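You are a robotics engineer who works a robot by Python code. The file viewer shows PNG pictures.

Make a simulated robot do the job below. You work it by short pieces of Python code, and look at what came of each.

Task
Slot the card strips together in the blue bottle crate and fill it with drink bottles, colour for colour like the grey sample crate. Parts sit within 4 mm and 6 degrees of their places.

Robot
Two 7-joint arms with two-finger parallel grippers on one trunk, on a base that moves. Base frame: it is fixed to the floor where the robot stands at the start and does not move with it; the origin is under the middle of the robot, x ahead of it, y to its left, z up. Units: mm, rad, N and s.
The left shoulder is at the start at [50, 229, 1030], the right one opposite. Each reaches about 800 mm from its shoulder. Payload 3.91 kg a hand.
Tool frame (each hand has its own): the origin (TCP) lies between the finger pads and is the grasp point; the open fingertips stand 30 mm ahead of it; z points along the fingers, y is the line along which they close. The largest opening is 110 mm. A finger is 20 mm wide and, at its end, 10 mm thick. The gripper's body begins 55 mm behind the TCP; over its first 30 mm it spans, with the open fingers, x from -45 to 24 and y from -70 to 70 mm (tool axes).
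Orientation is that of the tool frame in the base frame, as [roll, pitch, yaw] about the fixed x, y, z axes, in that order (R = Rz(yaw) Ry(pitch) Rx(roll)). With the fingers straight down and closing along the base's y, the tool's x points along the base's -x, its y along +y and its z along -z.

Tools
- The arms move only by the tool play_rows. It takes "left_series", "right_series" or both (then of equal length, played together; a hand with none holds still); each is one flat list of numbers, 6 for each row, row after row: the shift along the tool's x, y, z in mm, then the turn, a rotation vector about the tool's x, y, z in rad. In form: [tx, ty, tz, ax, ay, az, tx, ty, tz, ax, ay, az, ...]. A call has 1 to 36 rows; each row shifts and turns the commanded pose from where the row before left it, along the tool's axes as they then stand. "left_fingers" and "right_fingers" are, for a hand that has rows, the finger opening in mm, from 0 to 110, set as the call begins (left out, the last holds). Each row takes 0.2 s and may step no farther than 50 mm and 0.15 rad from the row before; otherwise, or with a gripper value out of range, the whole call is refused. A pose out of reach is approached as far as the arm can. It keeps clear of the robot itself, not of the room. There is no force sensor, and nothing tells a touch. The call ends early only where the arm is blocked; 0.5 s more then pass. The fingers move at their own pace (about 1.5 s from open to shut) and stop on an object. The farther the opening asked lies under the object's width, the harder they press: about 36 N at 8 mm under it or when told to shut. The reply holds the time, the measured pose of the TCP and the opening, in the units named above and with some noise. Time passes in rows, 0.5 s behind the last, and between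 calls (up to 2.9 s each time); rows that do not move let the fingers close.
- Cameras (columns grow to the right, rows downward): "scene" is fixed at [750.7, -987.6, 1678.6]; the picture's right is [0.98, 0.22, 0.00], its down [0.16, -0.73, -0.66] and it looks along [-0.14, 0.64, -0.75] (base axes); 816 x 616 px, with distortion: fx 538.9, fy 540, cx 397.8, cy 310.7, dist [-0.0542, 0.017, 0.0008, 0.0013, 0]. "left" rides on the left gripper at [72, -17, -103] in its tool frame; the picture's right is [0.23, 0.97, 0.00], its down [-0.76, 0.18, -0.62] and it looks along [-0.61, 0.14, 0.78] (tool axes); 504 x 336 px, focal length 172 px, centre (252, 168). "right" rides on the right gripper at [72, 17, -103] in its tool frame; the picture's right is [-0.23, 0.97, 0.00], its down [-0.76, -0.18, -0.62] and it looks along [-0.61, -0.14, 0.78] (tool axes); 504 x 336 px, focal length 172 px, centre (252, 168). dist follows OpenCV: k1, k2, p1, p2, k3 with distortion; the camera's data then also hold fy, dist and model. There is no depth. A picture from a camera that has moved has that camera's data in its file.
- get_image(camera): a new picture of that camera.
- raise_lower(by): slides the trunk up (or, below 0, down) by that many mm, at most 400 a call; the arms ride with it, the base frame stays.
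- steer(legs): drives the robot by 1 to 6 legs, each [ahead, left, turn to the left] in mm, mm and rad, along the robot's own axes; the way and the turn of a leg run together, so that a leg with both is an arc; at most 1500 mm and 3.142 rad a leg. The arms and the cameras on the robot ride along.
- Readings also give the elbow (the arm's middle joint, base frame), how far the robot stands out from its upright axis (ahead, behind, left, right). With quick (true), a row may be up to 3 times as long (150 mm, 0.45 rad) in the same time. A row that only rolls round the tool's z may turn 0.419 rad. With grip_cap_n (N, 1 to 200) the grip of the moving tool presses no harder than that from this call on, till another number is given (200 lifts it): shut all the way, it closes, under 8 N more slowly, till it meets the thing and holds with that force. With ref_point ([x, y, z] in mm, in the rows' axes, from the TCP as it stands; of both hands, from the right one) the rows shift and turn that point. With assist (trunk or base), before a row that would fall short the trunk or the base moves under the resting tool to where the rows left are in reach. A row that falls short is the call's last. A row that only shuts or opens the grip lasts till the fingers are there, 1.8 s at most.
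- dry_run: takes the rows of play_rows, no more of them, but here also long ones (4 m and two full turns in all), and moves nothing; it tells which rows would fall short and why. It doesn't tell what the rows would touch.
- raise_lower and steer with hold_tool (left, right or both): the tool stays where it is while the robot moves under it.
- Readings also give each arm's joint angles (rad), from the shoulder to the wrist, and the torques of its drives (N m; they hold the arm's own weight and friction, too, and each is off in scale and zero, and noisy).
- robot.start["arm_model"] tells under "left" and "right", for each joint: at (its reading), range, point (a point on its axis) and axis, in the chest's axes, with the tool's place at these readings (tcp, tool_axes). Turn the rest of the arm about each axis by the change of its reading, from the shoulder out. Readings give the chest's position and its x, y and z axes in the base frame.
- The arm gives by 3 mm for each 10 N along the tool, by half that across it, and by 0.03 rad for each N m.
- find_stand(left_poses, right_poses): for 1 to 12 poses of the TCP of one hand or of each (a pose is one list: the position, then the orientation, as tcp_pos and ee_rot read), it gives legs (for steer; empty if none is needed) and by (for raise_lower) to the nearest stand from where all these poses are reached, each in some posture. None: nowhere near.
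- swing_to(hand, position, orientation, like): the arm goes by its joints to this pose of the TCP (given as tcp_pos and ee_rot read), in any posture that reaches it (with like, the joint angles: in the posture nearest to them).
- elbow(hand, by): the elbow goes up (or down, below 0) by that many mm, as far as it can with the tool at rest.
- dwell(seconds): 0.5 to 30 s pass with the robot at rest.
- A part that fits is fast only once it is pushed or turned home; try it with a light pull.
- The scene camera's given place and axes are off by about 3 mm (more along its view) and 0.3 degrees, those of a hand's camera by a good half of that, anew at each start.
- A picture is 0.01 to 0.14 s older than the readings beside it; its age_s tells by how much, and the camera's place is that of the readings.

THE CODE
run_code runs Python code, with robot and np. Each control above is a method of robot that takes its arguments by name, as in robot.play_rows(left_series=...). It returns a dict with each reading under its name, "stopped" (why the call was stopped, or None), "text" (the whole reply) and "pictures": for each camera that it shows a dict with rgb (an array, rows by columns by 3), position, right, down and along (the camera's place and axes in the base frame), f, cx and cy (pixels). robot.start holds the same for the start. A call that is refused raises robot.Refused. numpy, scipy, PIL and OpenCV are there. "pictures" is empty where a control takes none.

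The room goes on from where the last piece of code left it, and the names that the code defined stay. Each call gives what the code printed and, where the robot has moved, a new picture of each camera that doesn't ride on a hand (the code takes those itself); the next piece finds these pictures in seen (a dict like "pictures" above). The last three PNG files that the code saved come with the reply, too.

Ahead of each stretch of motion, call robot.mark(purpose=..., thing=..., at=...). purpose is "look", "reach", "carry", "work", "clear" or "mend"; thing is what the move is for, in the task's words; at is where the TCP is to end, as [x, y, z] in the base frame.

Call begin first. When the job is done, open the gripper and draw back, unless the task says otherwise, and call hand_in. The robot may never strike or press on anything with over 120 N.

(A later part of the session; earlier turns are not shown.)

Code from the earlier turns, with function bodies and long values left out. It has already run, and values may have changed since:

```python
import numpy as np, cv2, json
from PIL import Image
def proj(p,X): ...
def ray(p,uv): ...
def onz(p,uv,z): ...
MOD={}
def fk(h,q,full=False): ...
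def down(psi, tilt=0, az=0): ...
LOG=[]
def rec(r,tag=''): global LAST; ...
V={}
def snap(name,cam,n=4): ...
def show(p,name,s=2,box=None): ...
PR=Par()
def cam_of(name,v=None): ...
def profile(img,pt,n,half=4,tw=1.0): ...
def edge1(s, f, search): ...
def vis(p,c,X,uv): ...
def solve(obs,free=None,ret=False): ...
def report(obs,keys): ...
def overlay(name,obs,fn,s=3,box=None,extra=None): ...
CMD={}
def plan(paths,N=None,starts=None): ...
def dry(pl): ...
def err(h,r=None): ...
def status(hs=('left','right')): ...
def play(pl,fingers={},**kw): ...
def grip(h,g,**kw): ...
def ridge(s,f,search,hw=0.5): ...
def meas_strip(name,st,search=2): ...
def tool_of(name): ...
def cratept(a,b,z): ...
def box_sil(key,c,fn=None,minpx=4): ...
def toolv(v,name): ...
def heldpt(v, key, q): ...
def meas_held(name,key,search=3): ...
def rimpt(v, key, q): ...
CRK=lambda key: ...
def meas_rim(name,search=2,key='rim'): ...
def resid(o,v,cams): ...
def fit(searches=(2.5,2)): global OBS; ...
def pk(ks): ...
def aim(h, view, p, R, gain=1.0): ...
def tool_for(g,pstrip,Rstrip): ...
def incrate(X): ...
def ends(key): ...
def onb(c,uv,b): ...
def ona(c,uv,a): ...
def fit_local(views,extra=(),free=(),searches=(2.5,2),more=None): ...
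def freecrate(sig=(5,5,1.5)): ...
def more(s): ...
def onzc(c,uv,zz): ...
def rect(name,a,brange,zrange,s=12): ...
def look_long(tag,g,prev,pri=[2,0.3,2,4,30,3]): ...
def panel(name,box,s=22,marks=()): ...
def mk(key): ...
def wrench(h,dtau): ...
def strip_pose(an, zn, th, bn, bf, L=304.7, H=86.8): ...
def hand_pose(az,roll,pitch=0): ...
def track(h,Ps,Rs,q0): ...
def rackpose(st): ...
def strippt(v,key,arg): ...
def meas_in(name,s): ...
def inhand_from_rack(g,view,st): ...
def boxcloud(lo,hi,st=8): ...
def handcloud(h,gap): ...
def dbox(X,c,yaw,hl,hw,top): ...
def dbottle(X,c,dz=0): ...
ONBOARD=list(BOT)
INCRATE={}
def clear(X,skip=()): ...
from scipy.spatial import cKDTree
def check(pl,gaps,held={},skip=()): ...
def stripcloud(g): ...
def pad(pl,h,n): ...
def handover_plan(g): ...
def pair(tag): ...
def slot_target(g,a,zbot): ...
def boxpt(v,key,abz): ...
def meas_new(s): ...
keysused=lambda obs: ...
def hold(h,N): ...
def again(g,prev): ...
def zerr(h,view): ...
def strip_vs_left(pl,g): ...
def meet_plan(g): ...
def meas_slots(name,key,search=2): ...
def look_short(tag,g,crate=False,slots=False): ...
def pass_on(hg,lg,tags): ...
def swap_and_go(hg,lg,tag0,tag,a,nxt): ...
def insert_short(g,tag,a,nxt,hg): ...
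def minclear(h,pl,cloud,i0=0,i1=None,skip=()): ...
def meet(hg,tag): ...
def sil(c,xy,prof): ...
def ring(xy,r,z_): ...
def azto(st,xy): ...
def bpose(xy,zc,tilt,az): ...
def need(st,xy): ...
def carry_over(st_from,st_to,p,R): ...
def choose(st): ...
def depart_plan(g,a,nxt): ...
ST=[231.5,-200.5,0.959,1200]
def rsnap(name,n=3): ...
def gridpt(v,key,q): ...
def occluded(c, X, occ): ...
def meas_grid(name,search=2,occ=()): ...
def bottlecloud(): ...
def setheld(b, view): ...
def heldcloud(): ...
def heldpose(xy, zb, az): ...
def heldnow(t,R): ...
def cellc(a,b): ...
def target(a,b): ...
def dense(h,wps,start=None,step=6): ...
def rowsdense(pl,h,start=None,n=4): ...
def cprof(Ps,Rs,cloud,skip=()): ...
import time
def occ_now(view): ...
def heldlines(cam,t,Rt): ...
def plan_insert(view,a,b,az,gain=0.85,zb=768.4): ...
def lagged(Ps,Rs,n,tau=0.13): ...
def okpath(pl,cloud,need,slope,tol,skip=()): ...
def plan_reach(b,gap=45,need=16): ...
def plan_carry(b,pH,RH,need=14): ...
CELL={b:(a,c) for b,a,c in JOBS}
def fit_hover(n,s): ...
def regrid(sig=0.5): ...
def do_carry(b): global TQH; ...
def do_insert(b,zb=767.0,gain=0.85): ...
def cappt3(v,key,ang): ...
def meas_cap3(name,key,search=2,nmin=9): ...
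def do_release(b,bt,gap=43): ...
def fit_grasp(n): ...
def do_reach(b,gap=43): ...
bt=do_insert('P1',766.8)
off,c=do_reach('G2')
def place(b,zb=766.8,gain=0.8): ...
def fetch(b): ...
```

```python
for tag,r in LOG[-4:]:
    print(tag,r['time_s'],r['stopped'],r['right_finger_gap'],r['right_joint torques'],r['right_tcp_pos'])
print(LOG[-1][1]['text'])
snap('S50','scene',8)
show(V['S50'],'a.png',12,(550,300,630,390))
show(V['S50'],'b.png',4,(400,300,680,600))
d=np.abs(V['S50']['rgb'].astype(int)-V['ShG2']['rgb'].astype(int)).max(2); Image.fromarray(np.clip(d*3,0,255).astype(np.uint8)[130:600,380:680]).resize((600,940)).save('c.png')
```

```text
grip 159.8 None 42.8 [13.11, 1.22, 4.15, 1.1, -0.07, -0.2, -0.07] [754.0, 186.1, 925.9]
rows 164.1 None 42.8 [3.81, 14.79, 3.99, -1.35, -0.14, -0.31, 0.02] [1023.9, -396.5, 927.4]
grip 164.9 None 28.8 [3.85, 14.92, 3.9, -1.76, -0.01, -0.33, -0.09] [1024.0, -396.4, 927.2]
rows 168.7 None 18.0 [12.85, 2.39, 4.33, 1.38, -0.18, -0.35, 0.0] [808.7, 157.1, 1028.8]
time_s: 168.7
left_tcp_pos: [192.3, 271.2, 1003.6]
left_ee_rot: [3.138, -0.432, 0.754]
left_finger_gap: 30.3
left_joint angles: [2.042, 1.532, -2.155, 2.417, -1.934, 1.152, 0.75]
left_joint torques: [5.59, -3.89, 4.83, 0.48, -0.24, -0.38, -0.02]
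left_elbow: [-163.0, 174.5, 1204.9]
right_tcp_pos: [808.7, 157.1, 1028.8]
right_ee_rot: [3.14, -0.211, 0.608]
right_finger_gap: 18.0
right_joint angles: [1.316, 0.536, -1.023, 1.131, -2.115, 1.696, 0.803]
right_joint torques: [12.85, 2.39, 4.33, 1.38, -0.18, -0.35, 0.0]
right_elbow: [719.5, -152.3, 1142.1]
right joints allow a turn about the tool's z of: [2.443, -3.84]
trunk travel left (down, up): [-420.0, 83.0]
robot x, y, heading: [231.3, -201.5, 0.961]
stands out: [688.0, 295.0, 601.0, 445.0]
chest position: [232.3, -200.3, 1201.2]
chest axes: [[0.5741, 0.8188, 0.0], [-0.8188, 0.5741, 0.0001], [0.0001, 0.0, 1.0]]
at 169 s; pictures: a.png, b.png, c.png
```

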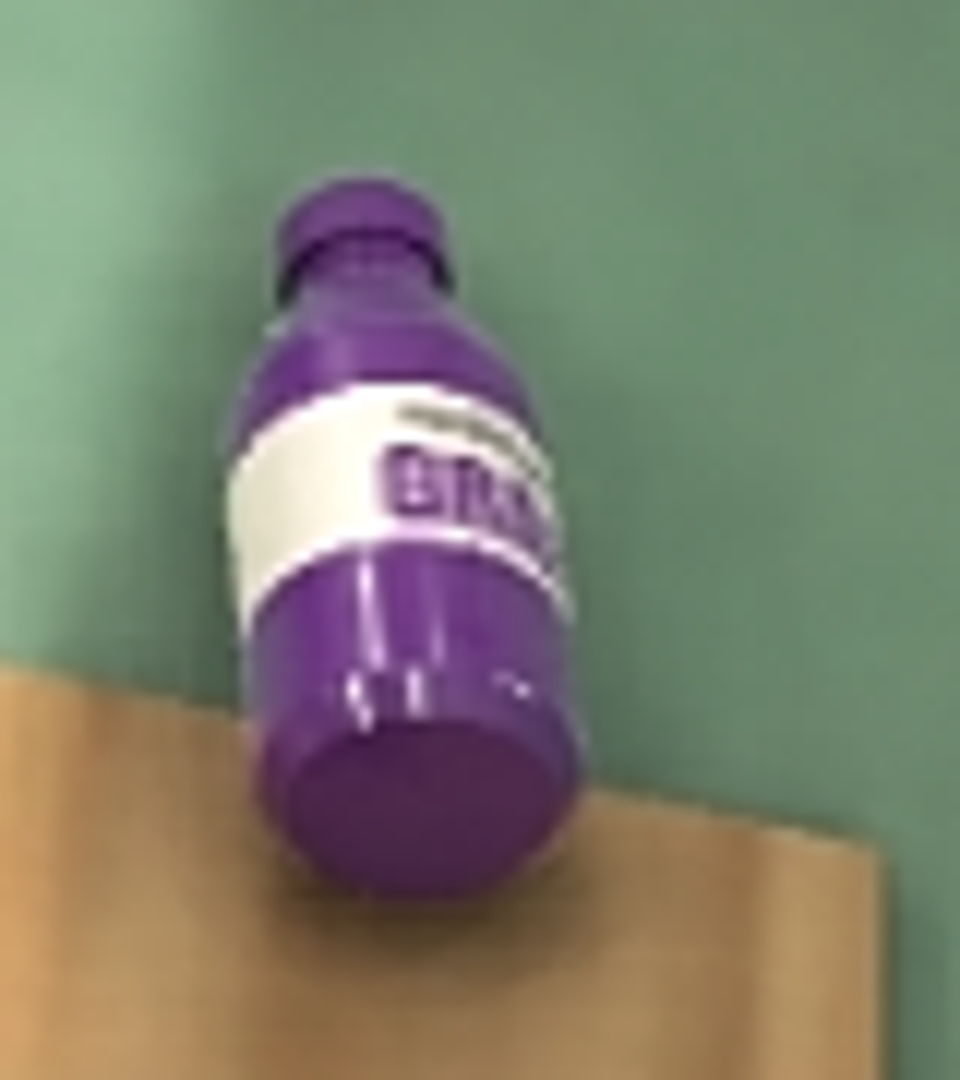

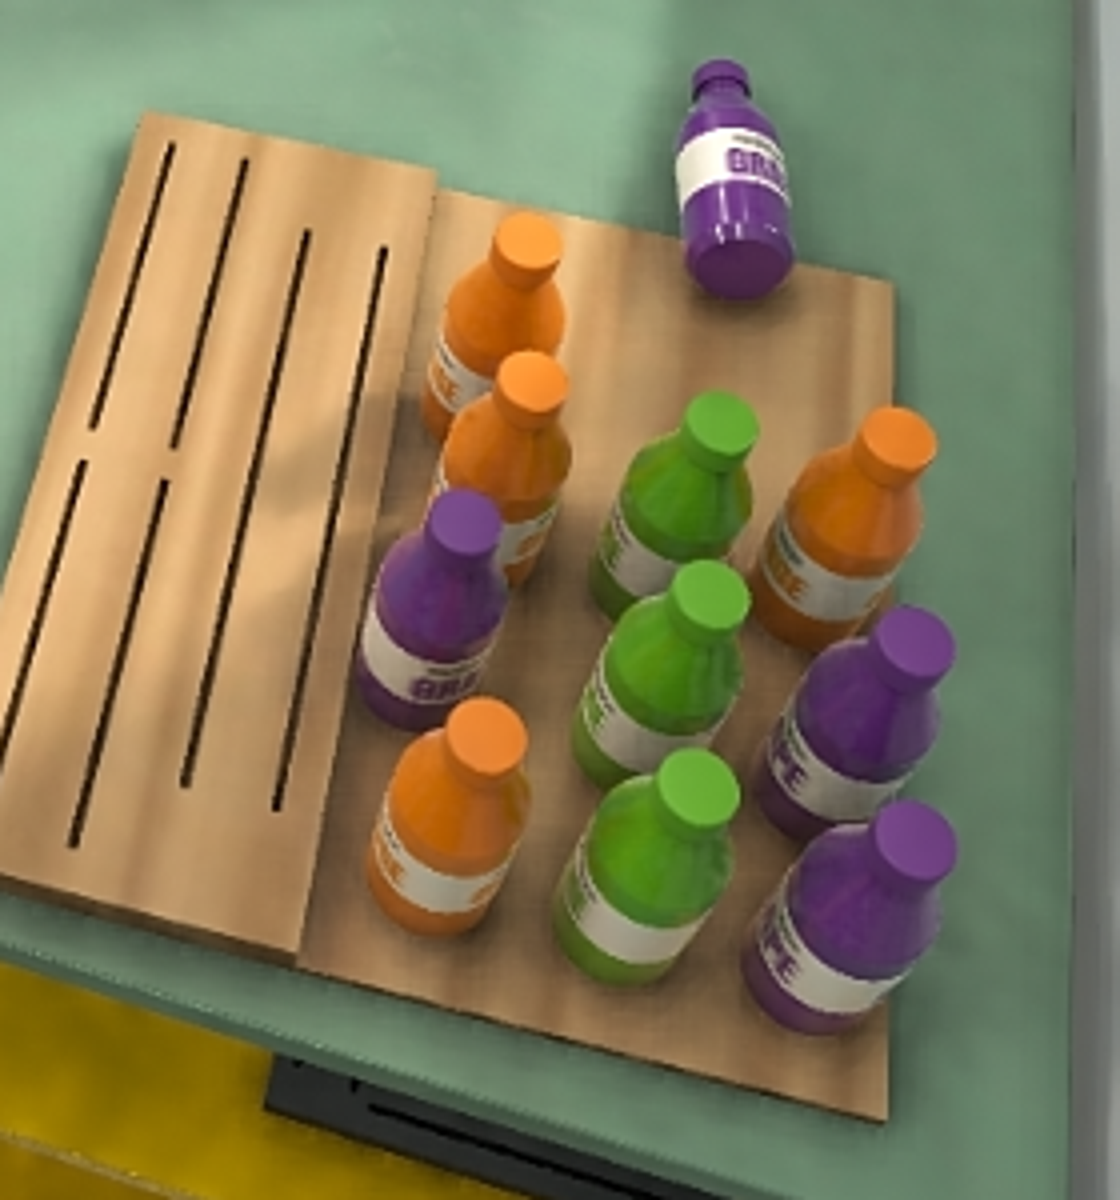

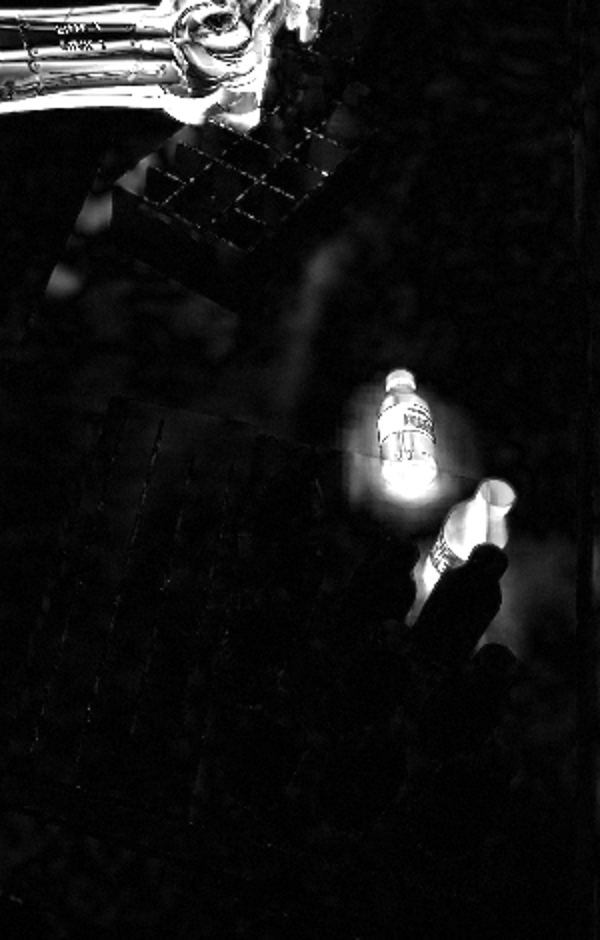

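```python
cS=cam_of('S50')
# board corners / edge
def px(x,y,box,s): return np.array([box[0]+(x+0.5)/s,box[1]+(y+0.5)/s])
E1=onz(cS,px(0,662,(550,300),12),768.6); E2=onz(cS,px(886,850,(550,300),12),768.6); print(E1,E2)
print('bottom centre',onz(cS,px(420,808,(550,300),12),798),'cap',onz(cS,px(365,262,(550,300),12),786))
BP=np.array([[23,0],[27,5],[27,92],[12,128],[12,135],[15,135.01],[15,150]],float)
def lyframe(q):
    az,pit=np.radians(q[3]),np.radians(q[4]); u=np.array([np.cos(az)*np.cos(pit),np.sin(az)*np.cos(pit),np.sin(pit)]); s=np.array([-np.sin(az),np.cos(az),0]); return q[:3],u,s,np.cross(u,s)
def lyring(q,r,h,n=48):
    B,u,s,w=lyframe(q); t=np.linspace(0,2*np.pi,n); return B+h*u+r*(np.cos(t)[:,None]*s+np.sin(t)[:,None]*w)
B=onz(cS,px(420,808,(550,300),12),798); C=onz(cS,px(365,262,(550,300),12),786); d=C-B
q0=np.r_[B,np.degrees(np.arctan2(d[1],d[0])),np.degrees(np.arcsin(d[2]/np.linalg.norm(d)))]; print(q0,np.linalg.norm(d))
overlay('S50',[],'a.png',14,(560,305,610,385),extra=[lyring(q0,r,h) for r,h in BP])
```

```text
[ 917.96 -259.66  768.6 ] [1070.25 -267.98  768.6 ]
bottom centre [ 983.09 -298.84  798.  ] cap [ 977.23 -167.67  786.  ]
[ 983.09 -298.84  798.     92.56   -5.22] 131.84596325896217
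at 169 s; pictures: a.png
```

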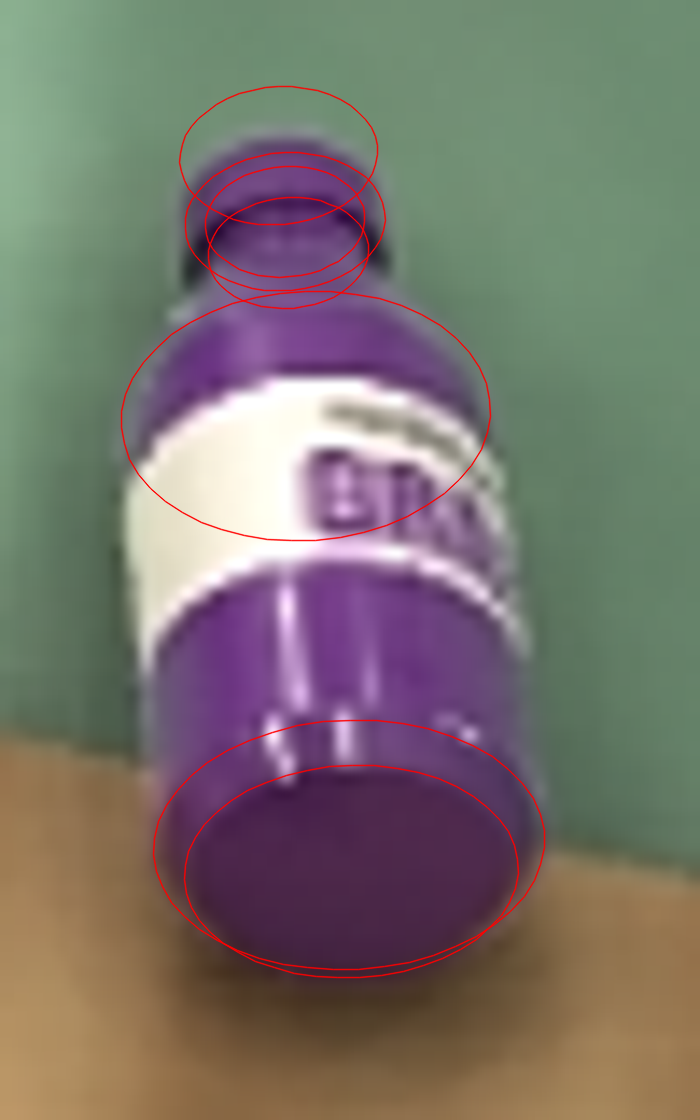

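```python
PR.add('ly',q0,[10,10,10,5,5]); PR.add('prof',np.array([23,7,88,12,127.]),[1.5,2,8,1.5,4])
def bprof(v):
    r0,h0,h1,rn,hn=v['prof']; return np.array([[r0,0],[27,h0],[27,h1],[rn,hn],[rn,135],[15,135.001],[15,150]])
def lypt(v,key,q):
    # q: (segment index + share, angle)
    P=bprof(v); k=np.arange(len(P)); r=np.interp(q[:,0],k,P[:,0]); h=np.interp(q[:,0],k,P[:,1]); B,u,s,w=lyframe(v[key])
    return B+h[:,None]*u+r[:,None]*(np.cos(q[:,1])[:,None]*s+np.sin(q[:,1])[:,None]*w)
def ispurple(c): return c[2]>c[1]+12 and c[0]>c[1]+5
def meas_ly(name,search=2.5,key='ly',chan=None):
    p=V[name]; c=cam_of(name); S=np.r_[0,.5,1,np.linspace(1,2,14)[1:],np.linspace(2,3,8)[1:],3.5,4,5,5.3,5.6,6]; A=np.linspace(0,2*np.pi,120,endpoint=False)
    Q=np.array([[s,a] for s in S for a in A]); uv=proj(c,lypt(PR.v,key,Q)); k=8; H,W=p['rgb'].shape[:2]; m=np.zeros((H*k,W*k),np.uint8); G=uv.reshape(len(S),len(A),2)
    for i in range(len(S)-1): cv2.fillConvexPoly(m,cv2.convexHull(np.round(np.vstack([G[i],G[i+1]])*k).astype(np.int32)),255)
    cn=max(cv2.findContours(m,cv2.RETR_EXTERNAL,cv2.CHAIN_APPROX_NONE)[0],key=len)[:,0]/k; tr=cKDTree(uv); n_=len(cn); AA=[];U=[];N=[]
    for i in range(0,n_,16):
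        d=cn[(i+8)%n_]-cn[i-8]; n=np.array([d[1],-d[0]])/np.linalg.norm(d)
        t=np.round((cn[i]+n*0.8)*k).astype(int)
        if not(0<=t[0]<W*k and 0<=t[1]<H*k): continue
        if m[t[1],t[0]]: n=-n
        dd,j=tr.query(cn[i])
        if dd>0.8 or not vis(p,c,lypt(PR.v,key,Q[j:j+1])[0],uv[j]): continue
        s,pr=profile(p['rgb'],uv[j],n,search+3,0.6); Y=pr@[.3,.59,.11]; ci,co=pr[4],pr[-5]
        if abs(Y[4]-Y[-5])<14 or not(ispurple(ci) or ci.min()>170) or ispurple(co): continue
        e,g=edge1(s,Y*np.sign(Y[-5]-Y[4]),search)
        if e is None or g<5: continue
        AA.append(Q[j]);U.append(uv[j]+n*e);N.append(n)
    if len(AA)<5: return []
    return [dict(view=name,fn=lypt,key=key,arg=np.array(AA),uv=np.array(U),n=np.array(N),sig=0.08*np.sqrt(len(AA)))]
def restz(q,h1):
    B,u,s,w=lyframe(q); e=(E2-E1)/np.linalg.norm(E2-E1); n=np.array([-e[1],e[0],0]); he=((E1-B)@n+27*(w@n))/(u@n)
    pit=-np.arcsin(5.8/(h1-he)); return 768.8+27*np.cos(pit)-he*np.sin(pit),np.degrees(pit),he
q=q0.copy(); q[1]-=3
for it in range(5):
    z_,pit,he=restz(q,PR.v['prof'][2]); q[2]=z_; q[4]=pit; PR.add('ly',q,[10,10,0.3,5,0.3])
    o=meas_ly('S50',3 if it<2 else 2); solve(o,['ly','prof']); q=PR.v['ly'].copy()
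report(o,['ly','prof']); print(he)
overlay('S50',o,'a.png',14,(560,305,610,385),extra=[lyring(q,r,h) for r,h in bprof(PR.v)[[0,5,6]]])
```

```text
ly [ 981.19 -303.91  803.71   90.88  -10.19] +- [0.51 1.01 0.3  0.34 0.28]
prof [ 24.71   8.53  79.18  12.07 127.12] +- [1.03 1.58 2.53 1.34 3.73]
S50 ly:0.13/0.88
46.55165166151516
at 169 s; pictures: a.png
```

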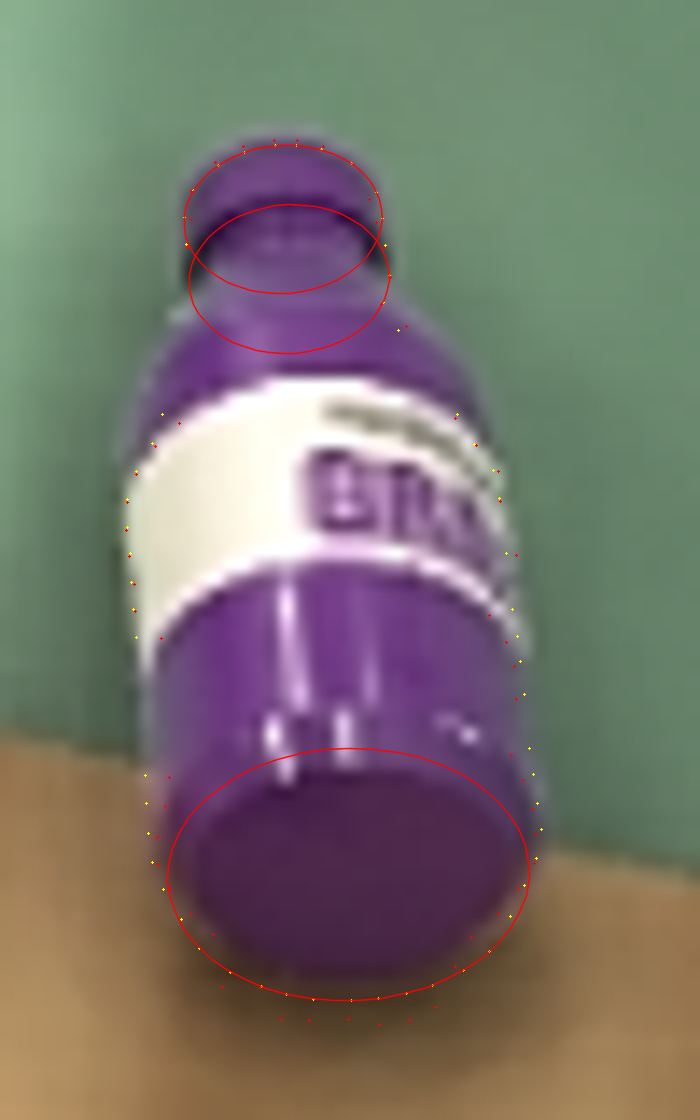

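```python
PR.add('prof',np.array([23,7,88,12,127.]),[1.5,2,8,1.5,4])
Bq=onz(cS,px(352,869,(560,305),14),800.); Cq=None
o_,d_=ray(cS,px(287,266,(560,305),14)); ts=np.linspace(1000,1400,4001); Pts=o_+ts[:,None]*d_/np.linalg.norm(d_); dist=np.linalg.norm(Pts-Bq,axis=1); i0=np.argmin(dist); Cq=Pts[i0:][np.argmin(np.abs(dist[i0:]-135))]
d=Cq-Bq; q=np.r_[Bq,np.degrees(np.arctan2(d[1],d[0])),np.degrees(np.arcsin(d[2]/135))]; print(q,Cq,restz(q,88))
PR.add('ly',q,[4,6,3,2,3])
def lygrasp(q,th,zt=19,flip=False):
    B,u,s,w=lyframe(q); t=np.radians(th); z=-u*np.cos(t)-w*np.sin(t); x=u*np.sin(t)-w*np.cos(t)
    if flip: x=-x
    R=np.array([x,np.cross(z,x),z]).T; return B+142*u-zt*z,R
print(MOD['right']['rng'])
qn=np.array(LAST['right_joint angles'])
for th in (45,50,55):
    pG,RG=lygrasp(q,th); X=handcloud('right',50)@RG.T+pG; print(th,pG,clear(X))
    pre=pG-60*RG[:,2]
    w=[dict(p=CMD['right'][0]+[60,-110,0],r=100),dict(p=pre+[0,20,40],R=RG,r=40),dict(p=pre,R=RG,v=120),dict(p=pG,R=RG,v=60)]
    pl=plan({'right':w}); print(len(pl['right'][0]),dry(pl)); T=track('right',*pl['right'],qn); print(T[::3].round(2))
```

```text
[ 982.85 -299.66  800.     91.48   -9.44] [ 979.42 -166.54  777.85] (np.float64(800.7675977035427), np.float64(-7.1666711086602595), np.float64(41.50928745993547))
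[[-1.15  2.97]
 [-0.4   2.57]
 [-2.57  2.57]
 [ 0.03  2.51]
 [-2.86  2.86]
 [-2.01  2.01]
 [-3.    3.  ]]
45 [ 978.84 -144.18  787.75] ('table', -10)
19 right hand would fall short: row 8, 9, 10, 11, 12, 13, 14 (row 8: the arm is stretched; short by 16.0 mm and 0.087 rad; the last pose is in reach with the trunk moved by -250.0 mm; with assist the robot looks for a place from which the rows are in reach)
[[ 1.36  0.58 -1.1   1.13 -2.03  1.69  0.77  0.  ]
 [ 1.49  0.66 -1.4   0.93 -1.77  1.79  0.33  0.  ]
 [ 1.5   0.45 -1.71  0.37 -1.7   1.85 -0.28  0.  ]
 [ 1.39  0.46 -1.85  0.37 -1.79  1.88 -0.59 41.2 ]
 [ 1.26  0.5  -1.93  0.37 -1.84  1.8  -0.74 69.98]
 [ 1.19  0.53 -1.94  0.37 -1.82  1.73 -0.73 68.69]
 [ 1.14  0.56 -1.95  0.37 -1.79  1.67 -0.72 66.14]]
50 [ 978.87 -145.2   789.06] ('table', -2)
19 right hand would fall short: row 8, 9, 10, 11, 12, 13 (row 8: the arm is stretched; short by 3.0 mm and 0.017 rad; the last pose is in reach with the trunk moved by -200.0 mm; with assist the robot looks for a place from which the rows are in reach)
[[ 1.36  0.58 -1.1   1.13 -2.03  1.68  0.78  0.  ]
 [ 1.49  0.68 -1.38  0.96 -1.78  1.77  0.34  0.  ]
 [ 1.51  0.53 -1.69  0.52 -1.69  1.83 -0.23  0.  ]
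 [ 1.35  0.33 -1.84  0.03 -1.8   1.8  -0.79 29.72]
 [ 1.2   0.37 -1.89  0.03 -1.83  1.7  -0.92 55.34]
 [ 1.13  0.4  -1.89  0.03 -1.8   1.64 -0.91 54.83]
 [ 1.08  0.42 -1.9   0.03 -1.77  1.59 -0.91 53.86]]
55 [ 978.9  -146.33  790.27] ('table', -2)
19 right hand would fall short: row 9, 10, 11, 12 (row 9: the arm is stretched; short by 17.0 mm and 0.07 rad; the last pose is in reach with the trunk moved by -150.0 mm; with assist the robot looks for a place from which the rows are in reach)
[[ 1.36  0.58 -1.1   1.14 -2.03  1.68  0.78  0.  ]
 [ 1.48  0.7  -1.37  1.   -1.78  1.76  0.34  0.  ]
 [ 1.51  0.6  -1.66  0.63 -1.69  1.8  -0.19  0.  ]
 [ 1.4   0.52 -1.82  0.4  -1.75  1.79 -0.64 25.19]
 [ 1.27  0.57 -1.89  0.4  -1.77  1.68 -0.76 47.21]
 [ 1.21  0.59 -1.91  0.4  -1.73  1.62 -0.75 47.73]
 [ 1.16  0.61 -1.94  0.4  -1.69  1.56 -0.75 48.51]]
at 169 s; pictures: scene
```

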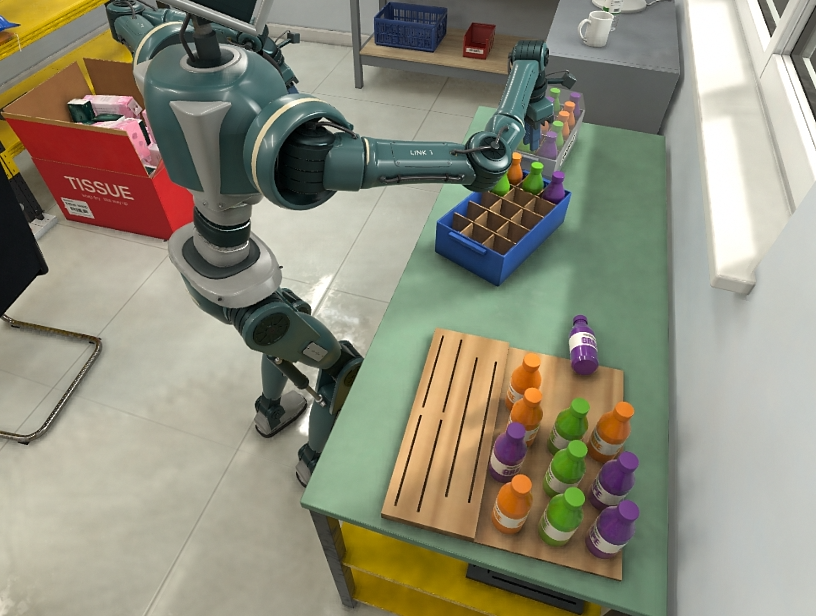

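```python
q=np.array([982.85,-300,800.3,91.4,-8.2]); PR.add('ly',q,[4,6,2,2,2])
HB,ZT=60,16
def lygrasp(q,th,h=HB,zt=ZT):
    B,u,s,w=lyframe(q); t=np.radians(th); z=-u*np.cos(t)-w*np.sin(t); x=u*np.sin(t)-w*np.cos(t)
    R=np.array([x,np.cross(z,x),z]).T; return B+h*u-zt*z,R
def chain(h,q0,pls):
    for pl in pls:
        T=track(h,*pl[h],q0); q0=T[-1,:7]; el=[]
        for t in T:
            pc,Rc,P,A=fk(h,t[:7],True); el.append(P[3])
        lo,hi=MOD[h]['rng'].T; print(' rows',len(T),'short',T[:,7].max().round(1),'margin',np.minimum(T[:,:7]-lo,hi-T[:,:7]).min(0).round(2),'min|q6|',np.abs(T[:,5]).min().round(2),'maxdq',np.abs(np.diff(T[:,:7],axis=0)).max().round(2),'end',q0.round(2))
    return q0
def cat(pls,h='right'): return {h:(np.vstack([p[h][0] for p in pls]),np.concatenate([p[h][1] for p in pls]))}
for th,az,az2,t2 in [(68,20,30,25),(68,40,40,25),(72,50,40,25),(68,0,20,25)]:
    pG,RG=lygrasp(q,th); pre=pG-70*RG[:,2]; c0=CMD['right']
    p1=plan({'right':[dict(p=pre-70*RG[:,2],r=150),dict(p=pre,R=RG,v=150)]})
    p2=plan({'right':[dict(p=pG,R=RG,v=80)]},starts={'right':(pre,RG)})
    SP=np.array([950,-190.]); RS=down(az,th,az); pS=np.r_[SP,763+HB]-ZT*RS[:,2]
    p3=plan({'right':[dict(p=pG+[0,0,25],R=RG,r=10,v=90),dict(p=(pG+pS)/2+[0,0,90],r=60),dict(p=pS+[0,0,25],R=RS),dict(p=pS,R=RS,v=60)]},starts={'right':(pG,RG)})
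    pC,RC=bpose(SP,905,t2,az2)
    p4=plan({'right':[dict(p=pC,R=RC)]},starts={'right':(pS,RS)})
    print(th,az,pG,clear(handcloud('right',76)@RG.T+pG),pS,clear(handcloud('right',76)@RS.T+pS))
    chain('right',qn,[p1,p2,p3,p4]); print(' ',dry(cat([p1,p2,p3,p4])))
```

```text
68 20 [ 981.2  -232.59  805.57] ('table', 11) [ 936.06 -195.07  828.99] ('rack', 42)
 rows 12 short 0.0 margin [1.55 0.98 0.84 0.65 0.82 0.32 2.19] min|q6| 1.54 maxdq 0.19 end [ 1.28  0.92 -1.73  0.68 -1.78  1.54 -0.81]
 rows 5 short 0.0 margin [1.71 1.28 0.84 0.5  1.09 0.49 2.12] min|q6| 1.4 maxdq 0.04 end [ 1.12  0.88 -1.69  0.53 -1.75  1.4  -0.88]
 rows 20 short 124.4 margin [1.76 0.94 0.55 0.56 0.   0.56 0.59] min|q6| 0.53 maxdq 0.39 end [ 1.02  1.4  -2.02  1.82 -2.86  1.11  2.41]
 rows 8 short 114.5 margin [1.79 0.95 0.52 0.68 0.   0.96 0.63] min|q6| 0.58 maxdq 0.4 end [ 1.18  1.61 -1.53  1.65 -1.85  0.85  0.63]
  right hand would fall short: row 16, 17, 18, 19, 20, 21 (row 16: joint 5 at its end (1 is at the shoulder); short by 2.0 mm and 0.07 rad; another posture of the arm reaches the last pose; with assist the robot looks for a place from which the rows are in reach)
68 40 [ 981.2  -232.59  805.57] ('table', 11) [ 938.64 -199.54  828.99] ('O2', 31)
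 rows 12 short 0.0 margin [1.55 0.98 0.84 0.65 0.82 0.32 2.19] min|q6| 1.54 maxdq 0.19 end [ 1.28  0.92 -1.73  0.68 -1.78  1.54 -0.81]
 rows 5 short 0.0 margin [1.71 1.28 0.84 0.5  1.09 0.49 2.12] min|q6| 1.4 maxdq 0.04 end [ 1.12  0.88 -1.69  0.53 -1.75  1.4  -0.88]
 rows 19 short 98.2 margin [0.19 0.   0.   0.56 0.   0.56 1.9 ] min|q6| 0.15 maxdq 0.86 end [ 2.78  2.57 -2.57  1.55 -1.97  0.34 -0.59]
 rows 8 short 57.8 margin [0.1  0.   0.   0.82 0.54 0.87 2.52] min|q6| 0.39 maxdq 0.54 end [ 2.    1.64 -2.31  1.62 -1.76  0.85  0.33]
  right hand would fall short: row 16, 17, 18, 19, 20 (row 16: joint 5 at its end (1 is at the shoulder); short by 14.0 mm and 0.262 rad; another posture of the arm reaches the last pose; with assist the robot looks for a place from which the rows are in reach)
72 50 [ 981.23 -233.57  806.1 ] ('table', 11) [ 940.22 -201.66  827.94] ('O2', -5)
 rows 12 short 0.0 margin [1.56 0.98 0.88 0.73 0.82 0.34 2.2 ] min|q6| 1.51 maxdq 0.19 end [ 1.28  0.99 -1.68  0.77 -1.77  1.51 -0.81]
 rows 5 short 0.0 margin [1.72 1.34 0.88 0.58 1.1  0.52 2.13] min|q6| 1.36 maxdq 0.04 end [ 1.12  0.94 -1.66  0.61 -1.73  1.36 -0.87]
 rows 18 short 120.1 margin [0.29 0.13 0.   0.64 1.11 0.59 0.96] min|q6| 0.08 maxdq 0.69 end [ 2.68  2.43 -2.57  1.43 -0.87  0.31 -1.53]
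 rows 8 short 85.7 margin [0.17 0.11 0.   0.84 0.68 0.99 1.8 ] min|q6| 0.27 maxdq 0.56 end [ 2.    1.64 -2.3   1.62 -1.76  0.85  0.33]
  right hand would fall short: row 16, 17, 18, 19, 20 (row 16: joint 3, 7 at its end (1 is at the shoulder); short by 4.0 mm and 0.052 rad; another posture of the arm reaches the last pose; with assist the robot looks for a place from which the rows are in reach)
68 0 [ 981.2  -232.59  805.57] ('table', 11) [ 935.17 -190.    828.99] ('table', 44)
 rows 12 short 0.0 margin [1.55 0.98 0.84 0.65 0.82 0.32 2.19] min|q6| 1.54 maxdq 0.19 end [ 1.28  0.92 -1.73  0.68 -1.78  1.54 -0.81]
 rows 5 short 0.0 margin [1.71 1.28 0.84 0.5  1.09 0.49 2.12] min|q6| 1.4 maxdq 0.04 end [ 1.12  0.88 -1.69  0.53 -1.75  1.4  -0.88]
 rows 21 short 62.0 margin [1.43 1.02 0.   0.57 0.   0.56 0.33] min|q6| 0.87 maxdq 0.4 end [ 1.5   1.07 -2.57  1.66 -2.86  1.29  2.67]
 rows 8 short 39.6 margin [1.38 0.98 0.   0.72 0.   0.76 0.4 ] min|q6| 0.83 maxdq 0.31 end [ 1.43  1.58 -1.77  1.67 -1.96  0.93  0.88]
  right hand would fall short: row 16, 17, 18, 19, 20, 21 (row 16: joint 5 at its end (1 is at the shoulder); short by 3.0 mm and 0.07 rad; another posture of the arm reaches the last pose; with assist the robot looks for a place from which the rows are in reach)
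at 169 s; pictures: scene
```

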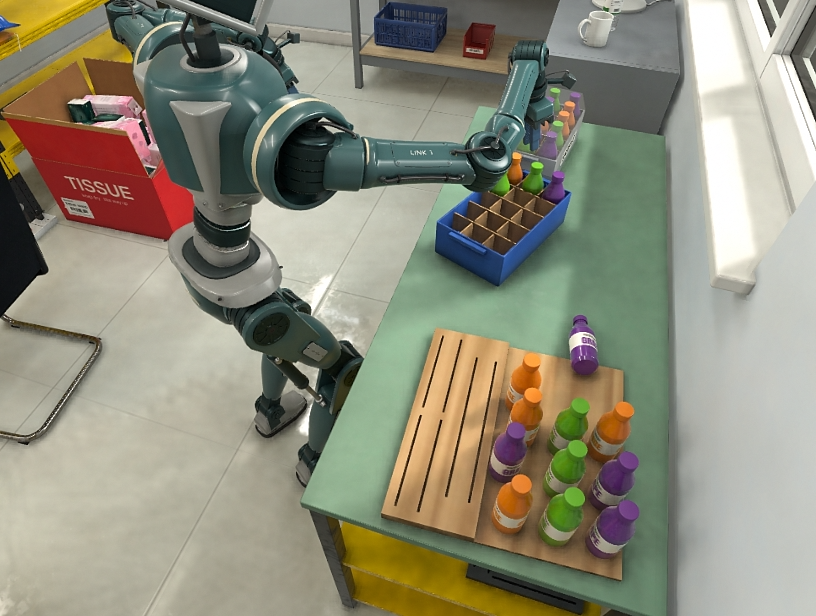

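```python
def toworld(P):
    c,s=np.cos(ST[2]),np.sin(ST[2]); Rz=np.array([[c,-s,0],[s,c,0],[0,0,1]]); return np.atleast_2d(P)@Rz.T+[ST[0],ST[1],ST[3]]
qq=np.array(LAST['right_joint angles']); pc,Rc,P,A=fk('right',qq,True); print(toworld(P).round(),toworld(pc),LAST['right_elbow'])
def armclear(qs,skip=()):
    out=[]
    for q_ in qs:
        pc,Rc,P,A=fk('right',q_[:7],True); W=toworld(P); T_=toworld(pc)[0]; dz=(T_-W[6])/np.linalg.norm(T_-W[6])
        X=np.vstack([np.linspace(W[3],W[5],10),np.linspace(W[5],T_-dz*150,4)])
        c=PR.v['crate']; D={'table':X[:,2].min()-764,'crate':dbox(X,c[:2],c[2],158,96,862.5).min(),'sample':dbox(X,(846,503),75,168,98,932).min()}
        for k,cc in [(k,PR.v['b_'+k]) for k in ONBOARD]+list(INCRATE.items()):
            if k not in skip: D[k]=dbottle(X,cc).min()
        k=min(D,key=D.get); out.append((k,round(D[k]-58)))
    return min(out,key=lambda x:x[1])
lo,hi=MOD['right']['rng'].T; res=[]; t0=time.time()
for th in (65,72):
  pG,RG=lygrasp(q,th); qG=track('right',*plan({'right':[dict(p=pG-140*RG[:,2],r=150),dict(p=pG,R=RG)]})['right'],qn)[-1]; print(th,qG)
  for SP in ([960,-170],[985,-90],[990,-10]):
    for az in (-50,-25,55,70,85):
        SP=np.array(SP,float); RS=down(az,th,az); pS=np.r_[SP,763+HB]-ZT*RS[:,2]
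        hc=clear(handcloud('right',76)@RS.T+pS)
        if hc[1]<15: continue
        p3=plan({'right':[dict(p=pG+[0,0,25],R=RG,r=10,v=90),dict(p=(pG+pS)/2+[0,0,90],r=60),dict(p=pS+[0,0,25],R=RS),dict(p=pS,R=RS,v=60)]},starts={'right':(pG,RG)})
        T=track('right',*p3['right'],qG[:7])
        print(th,SP,az,'n',len(T),'short',T[:,7].max().round(),'marg',np.minimum(T[:,:7]-lo,hi-T[:,:7]).min().round(2),'q6',np.abs(T[:,5]).min().round(2),'dq',np.abs(np.diff(T[:,:7],axis=0)).max().round(2),hc,armclear(T[::2]),T[-1,:7].round(1))
print(time.time()-t0)
```

```text
[[ 395. -254. 1200.]
 [ 448. -291. 1200.]
 [ 531. -255. 1180.]
 [ 720. -153. 1141.]
 [ 750.  -62. 1159.]
 [ 776.  133. 1213.]
 [ 785.  139. 1159.]] [[ 808.55  155.31 1026.91]] [719.5, -152.3, 1142.1]
65 [ 1.11  0.82 -1.7   0.45 -1.77  1.42 -0.9   0.  ]
65 [ 960. -170.] 85 n 18 short 0.0 marg 0.5 q6 0.79 dq 0.28 ('O2', 18) ('O2', -6) [ 0.5  1.3 -1.3  0.8  0.3  1.  -2.2]
65 [985. -90.] 55 n 18 short 0.0 marg 0.5 q6 0.07 dq 0.59 ('table', 44) ('O2', 40) [ 0.   1.1 -0.3  1.2 -0.5  0.1 -1.5]
65 [985. -90.] 70 n 18 short 0.0 marg 0.5 q6 0.44 dq 0.35 ('table', 44) ('O2', 32) [ 0.4  1.2 -0.9  1.   0.1  0.5 -2. ]
65 [985. -90.] 85 n 18 short 0.0 marg 0.5 q6 0.81 dq 0.22 ('table', 44) ('O2', 38) [ 0.6  1.  -1.   0.6 -0.2  1.  -1.9]
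65 [990. -10.] 55 n 18 short 0.0 marg 0.5 q6 0.01 dq 0.46 ('table', 44) ('crate', 72) [ 0.5  1.  -1.   1.1 -2.  -0.1  0.2]
65 [990. -10.] 70 n 18 short 0.0 marg 0.5 q6 0.4 dq 0.26 ('table', 44) ('O2', 78) [ 0.5  1.  -0.8  0.9 -0.4  0.5 -1.7]
65 [990. -10.] 85 n 18 short 0.0 marg 0.3 q6 0.8 dq 0.17 ('table', 44) ('table', 80) [ 0.8  0.8 -0.9  0.3 -0.5  1.  -1.9]
72 [ 1.11  0.94 -1.64  0.61 -1.74  1.37 -0.87  0.  ]
72 [985. -90.] 55 n 18 short 0.0 marg 0.59 q6 0.11 dq 0.74 ('table', 39) ('O2', 33) [-0.   1.  -0.2  1.2 -0.1  0.2 -2.1]
72 [985. -90.] 70 n 18 short 0.0 marg 0.59 q6 0.47 dq 0.36 ('table', 39) ('O2', 17) [ 0.4  1.1 -0.9  0.9  0.3  0.6 -2.2]
72 [985. -90.] 85 n 18 short 0.0 marg 0.32 q6 0.82 dq 0.22 ('table', 39) ('O2', 28) [ 0.6  0.9 -1.   0.4 -0.1  1.1 -2.1]
72 [990. -10.] 55 n 18 short 0.0 marg 0.59 q6 0.05 dq 0.48 ('table', 39) ('table', 62) [ 0.2  0.7 -0.1  1.1 -1.1  0.2 -1.3]
72 [990. -10.] 70 n 18 short 0.0 marg 0.59 q6 0.42 dq 0.26 ('table', 39) ('table', 62) [ 0.5  0.9 -0.6  0.8 -0.3  0.5 -1.9]
72 [990. -10.] 85 n 18 short 24.0 marg 0.0 q6 0.81 dq 0.32 ('table', 39) ('table', 68) [ 0.9  0.7 -0.8  0.  -0.4  1.2 -2. ]
2.509538173675537
at 169 s; pictures: none, as the robot has not moved
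```

```python
TH,AZS,SP=68,78,np.array([980,-45.])
def lycloud(q): return np.vstack([lyring(q,r,h,16) for r,h in [(23,0),(27,7),(27,30),(27,60),(27,88),(20,108),(12,127),(15,135),(15,150)]])
def lydist(X,q):
    B,u,s,w=lyframe(q); Y=(X-B)@np.array([s,w,u]).T+[0,0,769]; return dbottle(Y[Y[:,2]>700],(0,0)).min()
pG,RG=lygrasp(q,TH); pre=pG-65*RG[:,2]
p1=plan({'right':[dict(p=pre-75*RG[:,2],r=150),dict(p=pre,R=RG,v=150)]})
p2=plan({'right':[dict(p=pG,R=RG,v=80)]},starts={'right':(pre,RG)})
RS=down(AZS,TH,AZS); pS=np.r_[SP,763+HB]-ZT*RS[:,2]
p3=plan({'right':[dict(p=pG+[0,0,25],R=RG,r=10,v=90),dict(p=(pG+pS)/2+[0,0,85],r=100),dict(p=pS+[0,0,30],R=RS),dict(p=pS,R=RS,v=60)]},starts={'right':(pG,RG)})
pC,RC=bpose(SP,905,25,60)
p4=plan({'right':[dict(p=pC,R=RC)]},starts={'right':(pS,RS)})
chain('right',qn,[p1,p2,p3,p4]); print(dry(cat([p1,p2]))); print(dry(cat([p1,p2,p3,p4])))
hand=handcloud('right',76)
for nm,pl in (('p1',p1),('p2',p2),('p3',p3),('p4',p4)): print(nm,minclear('right',pl,hand))
print('arm',armclear(track('right',*cat([p1,p2,p3,p4])['right'],qn)))
print('hand-lying',[round(lydist(hand@R.T+p,q)) for p,R in zip(*cat([p1,p2])['right'])])
Lc=(lycloud(q)-pG)@RG; print('bottle',[clear(Lc@R.T+p) for p,R in zip(*p3['right'])])
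print('regrasp',[round(dbottle(handcloud('right',70)@R.T+p,SP,-6).min()) for p,R in zip(*p4['right'])])
print(p1['right'][0])
```

```text
rows 12 short 0.0 margin [1.55 0.98 0.84 0.64 0.82 0.32 2.19] min|q6| 1.53 maxdq 0.19 end [ 1.27  0.92 -1.72  0.68 -1.78  1.53 -0.81]
 rows 5 short 0.0 margin [1.72 1.28 0.85 0.5  1.09 0.5  2.12] min|q6| 1.4 maxdq 0.04 end [ 1.12  0.88 -1.69  0.53 -1.75  1.4  -0.88]
 rows 18 short 0.0 margin [1.68 1.21 0.88 0.57 1.09 0.56 1.06] min|q6| 0.6 maxdq 0.24 end [ 0.53  1.02 -0.9   0.78 -0.14  0.71 -1.95]
 rows 8 short 0.0 margin [1.52 1.31 0.78 0.82 1.41 1.16 1.12] min|q6| 0.41 maxdq 0.42 end [ 1.45  1.19 -1.75  1.19 -1.45  0.84 -0.12]
every row is in reach
every row is in reach
p1 ('table', 67)
p2 ('table', 11)
p3 ('table', 23)
p4 ('table', 51)
arm ('O2', 50)
hand-lying [350, 315, 273, 234, 200, 171, 143, 117, 87, 63, 41, 31, 24, 16, 11, 11, 11]
bottle [('table', 10), ('table', 25), ('table', 40), ('table', 45), ('table', 48), ('table', 48), ('table', 48), ('table', 46), ('table', 45), ('table', 43), ('table', 42), ('table', 41), ('table', 39), ('table', 35), ('table', 30), ('table', 20), ('table', 9), ('table', -1)]
regrasp [8, 8, 8, 8, 8, 13, 18, 20]
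[[ 814.7   144.68 1025.24]
 [ 831.95  112.56 1014.91]
 [ 852.97   73.41 1002.32]
 [ 873.76   34.71  989.88]
 [ 893.06   -1.23  978.32]
 [ 911.67  -35.9   967.17]
 [ 932.07  -74.89  953.18]
 [ 950.81 -113.21  935.83]
 [ 966.32 -148.82  914.56]
 [ 975.13 -173.45  894.59]
 [ 979.69 -192.35  873.27]
 [ 980.4  -199.9   861.75]]
at 169 s; pictures: scene
```

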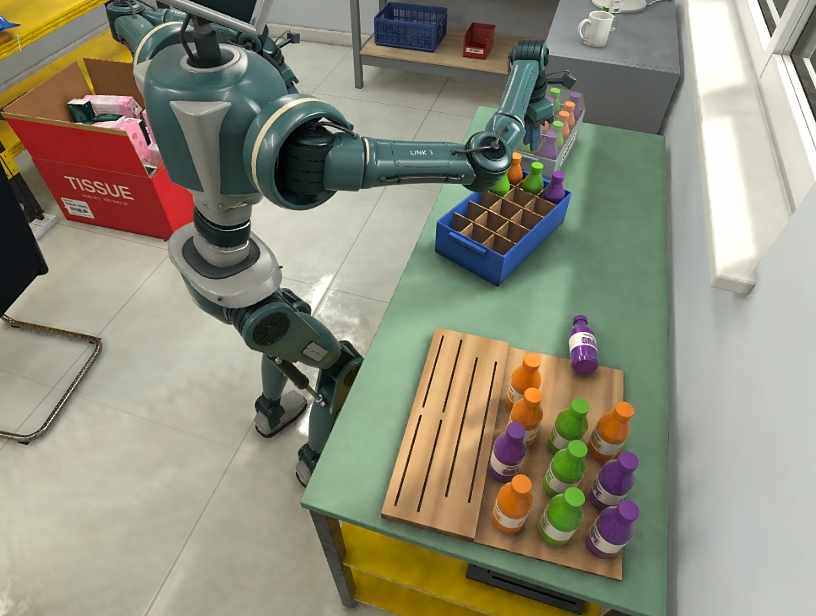

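```python
robot.mark(purpose='mend',thing='fallen purple drink bottle',at=[float(x) for x in pG])
play(p1,{'right':76}); status(['right'])
rsnap('R51',6); snap('S51','scene',6)
overlay('R51',[],'a.png',3,extra=[lyring(q,r,h) for r,h in bprof(PR.v)[[0,1,2,5,6]]])
show(V['R51'],'b.png',3)
```

```text
right tcp [ 981.2 -199.1  862.7] err [0.8  0.8  0.95] [ 0.16 -3.1   1.58] gap 75.4 q [ 1.1   0.92 -1.29  0.68 -2.07  1.62 -0.85]
t 171.7 chest z 1201.2 stopped None
at 172 s; pictures: scene, a.png, b.png
```

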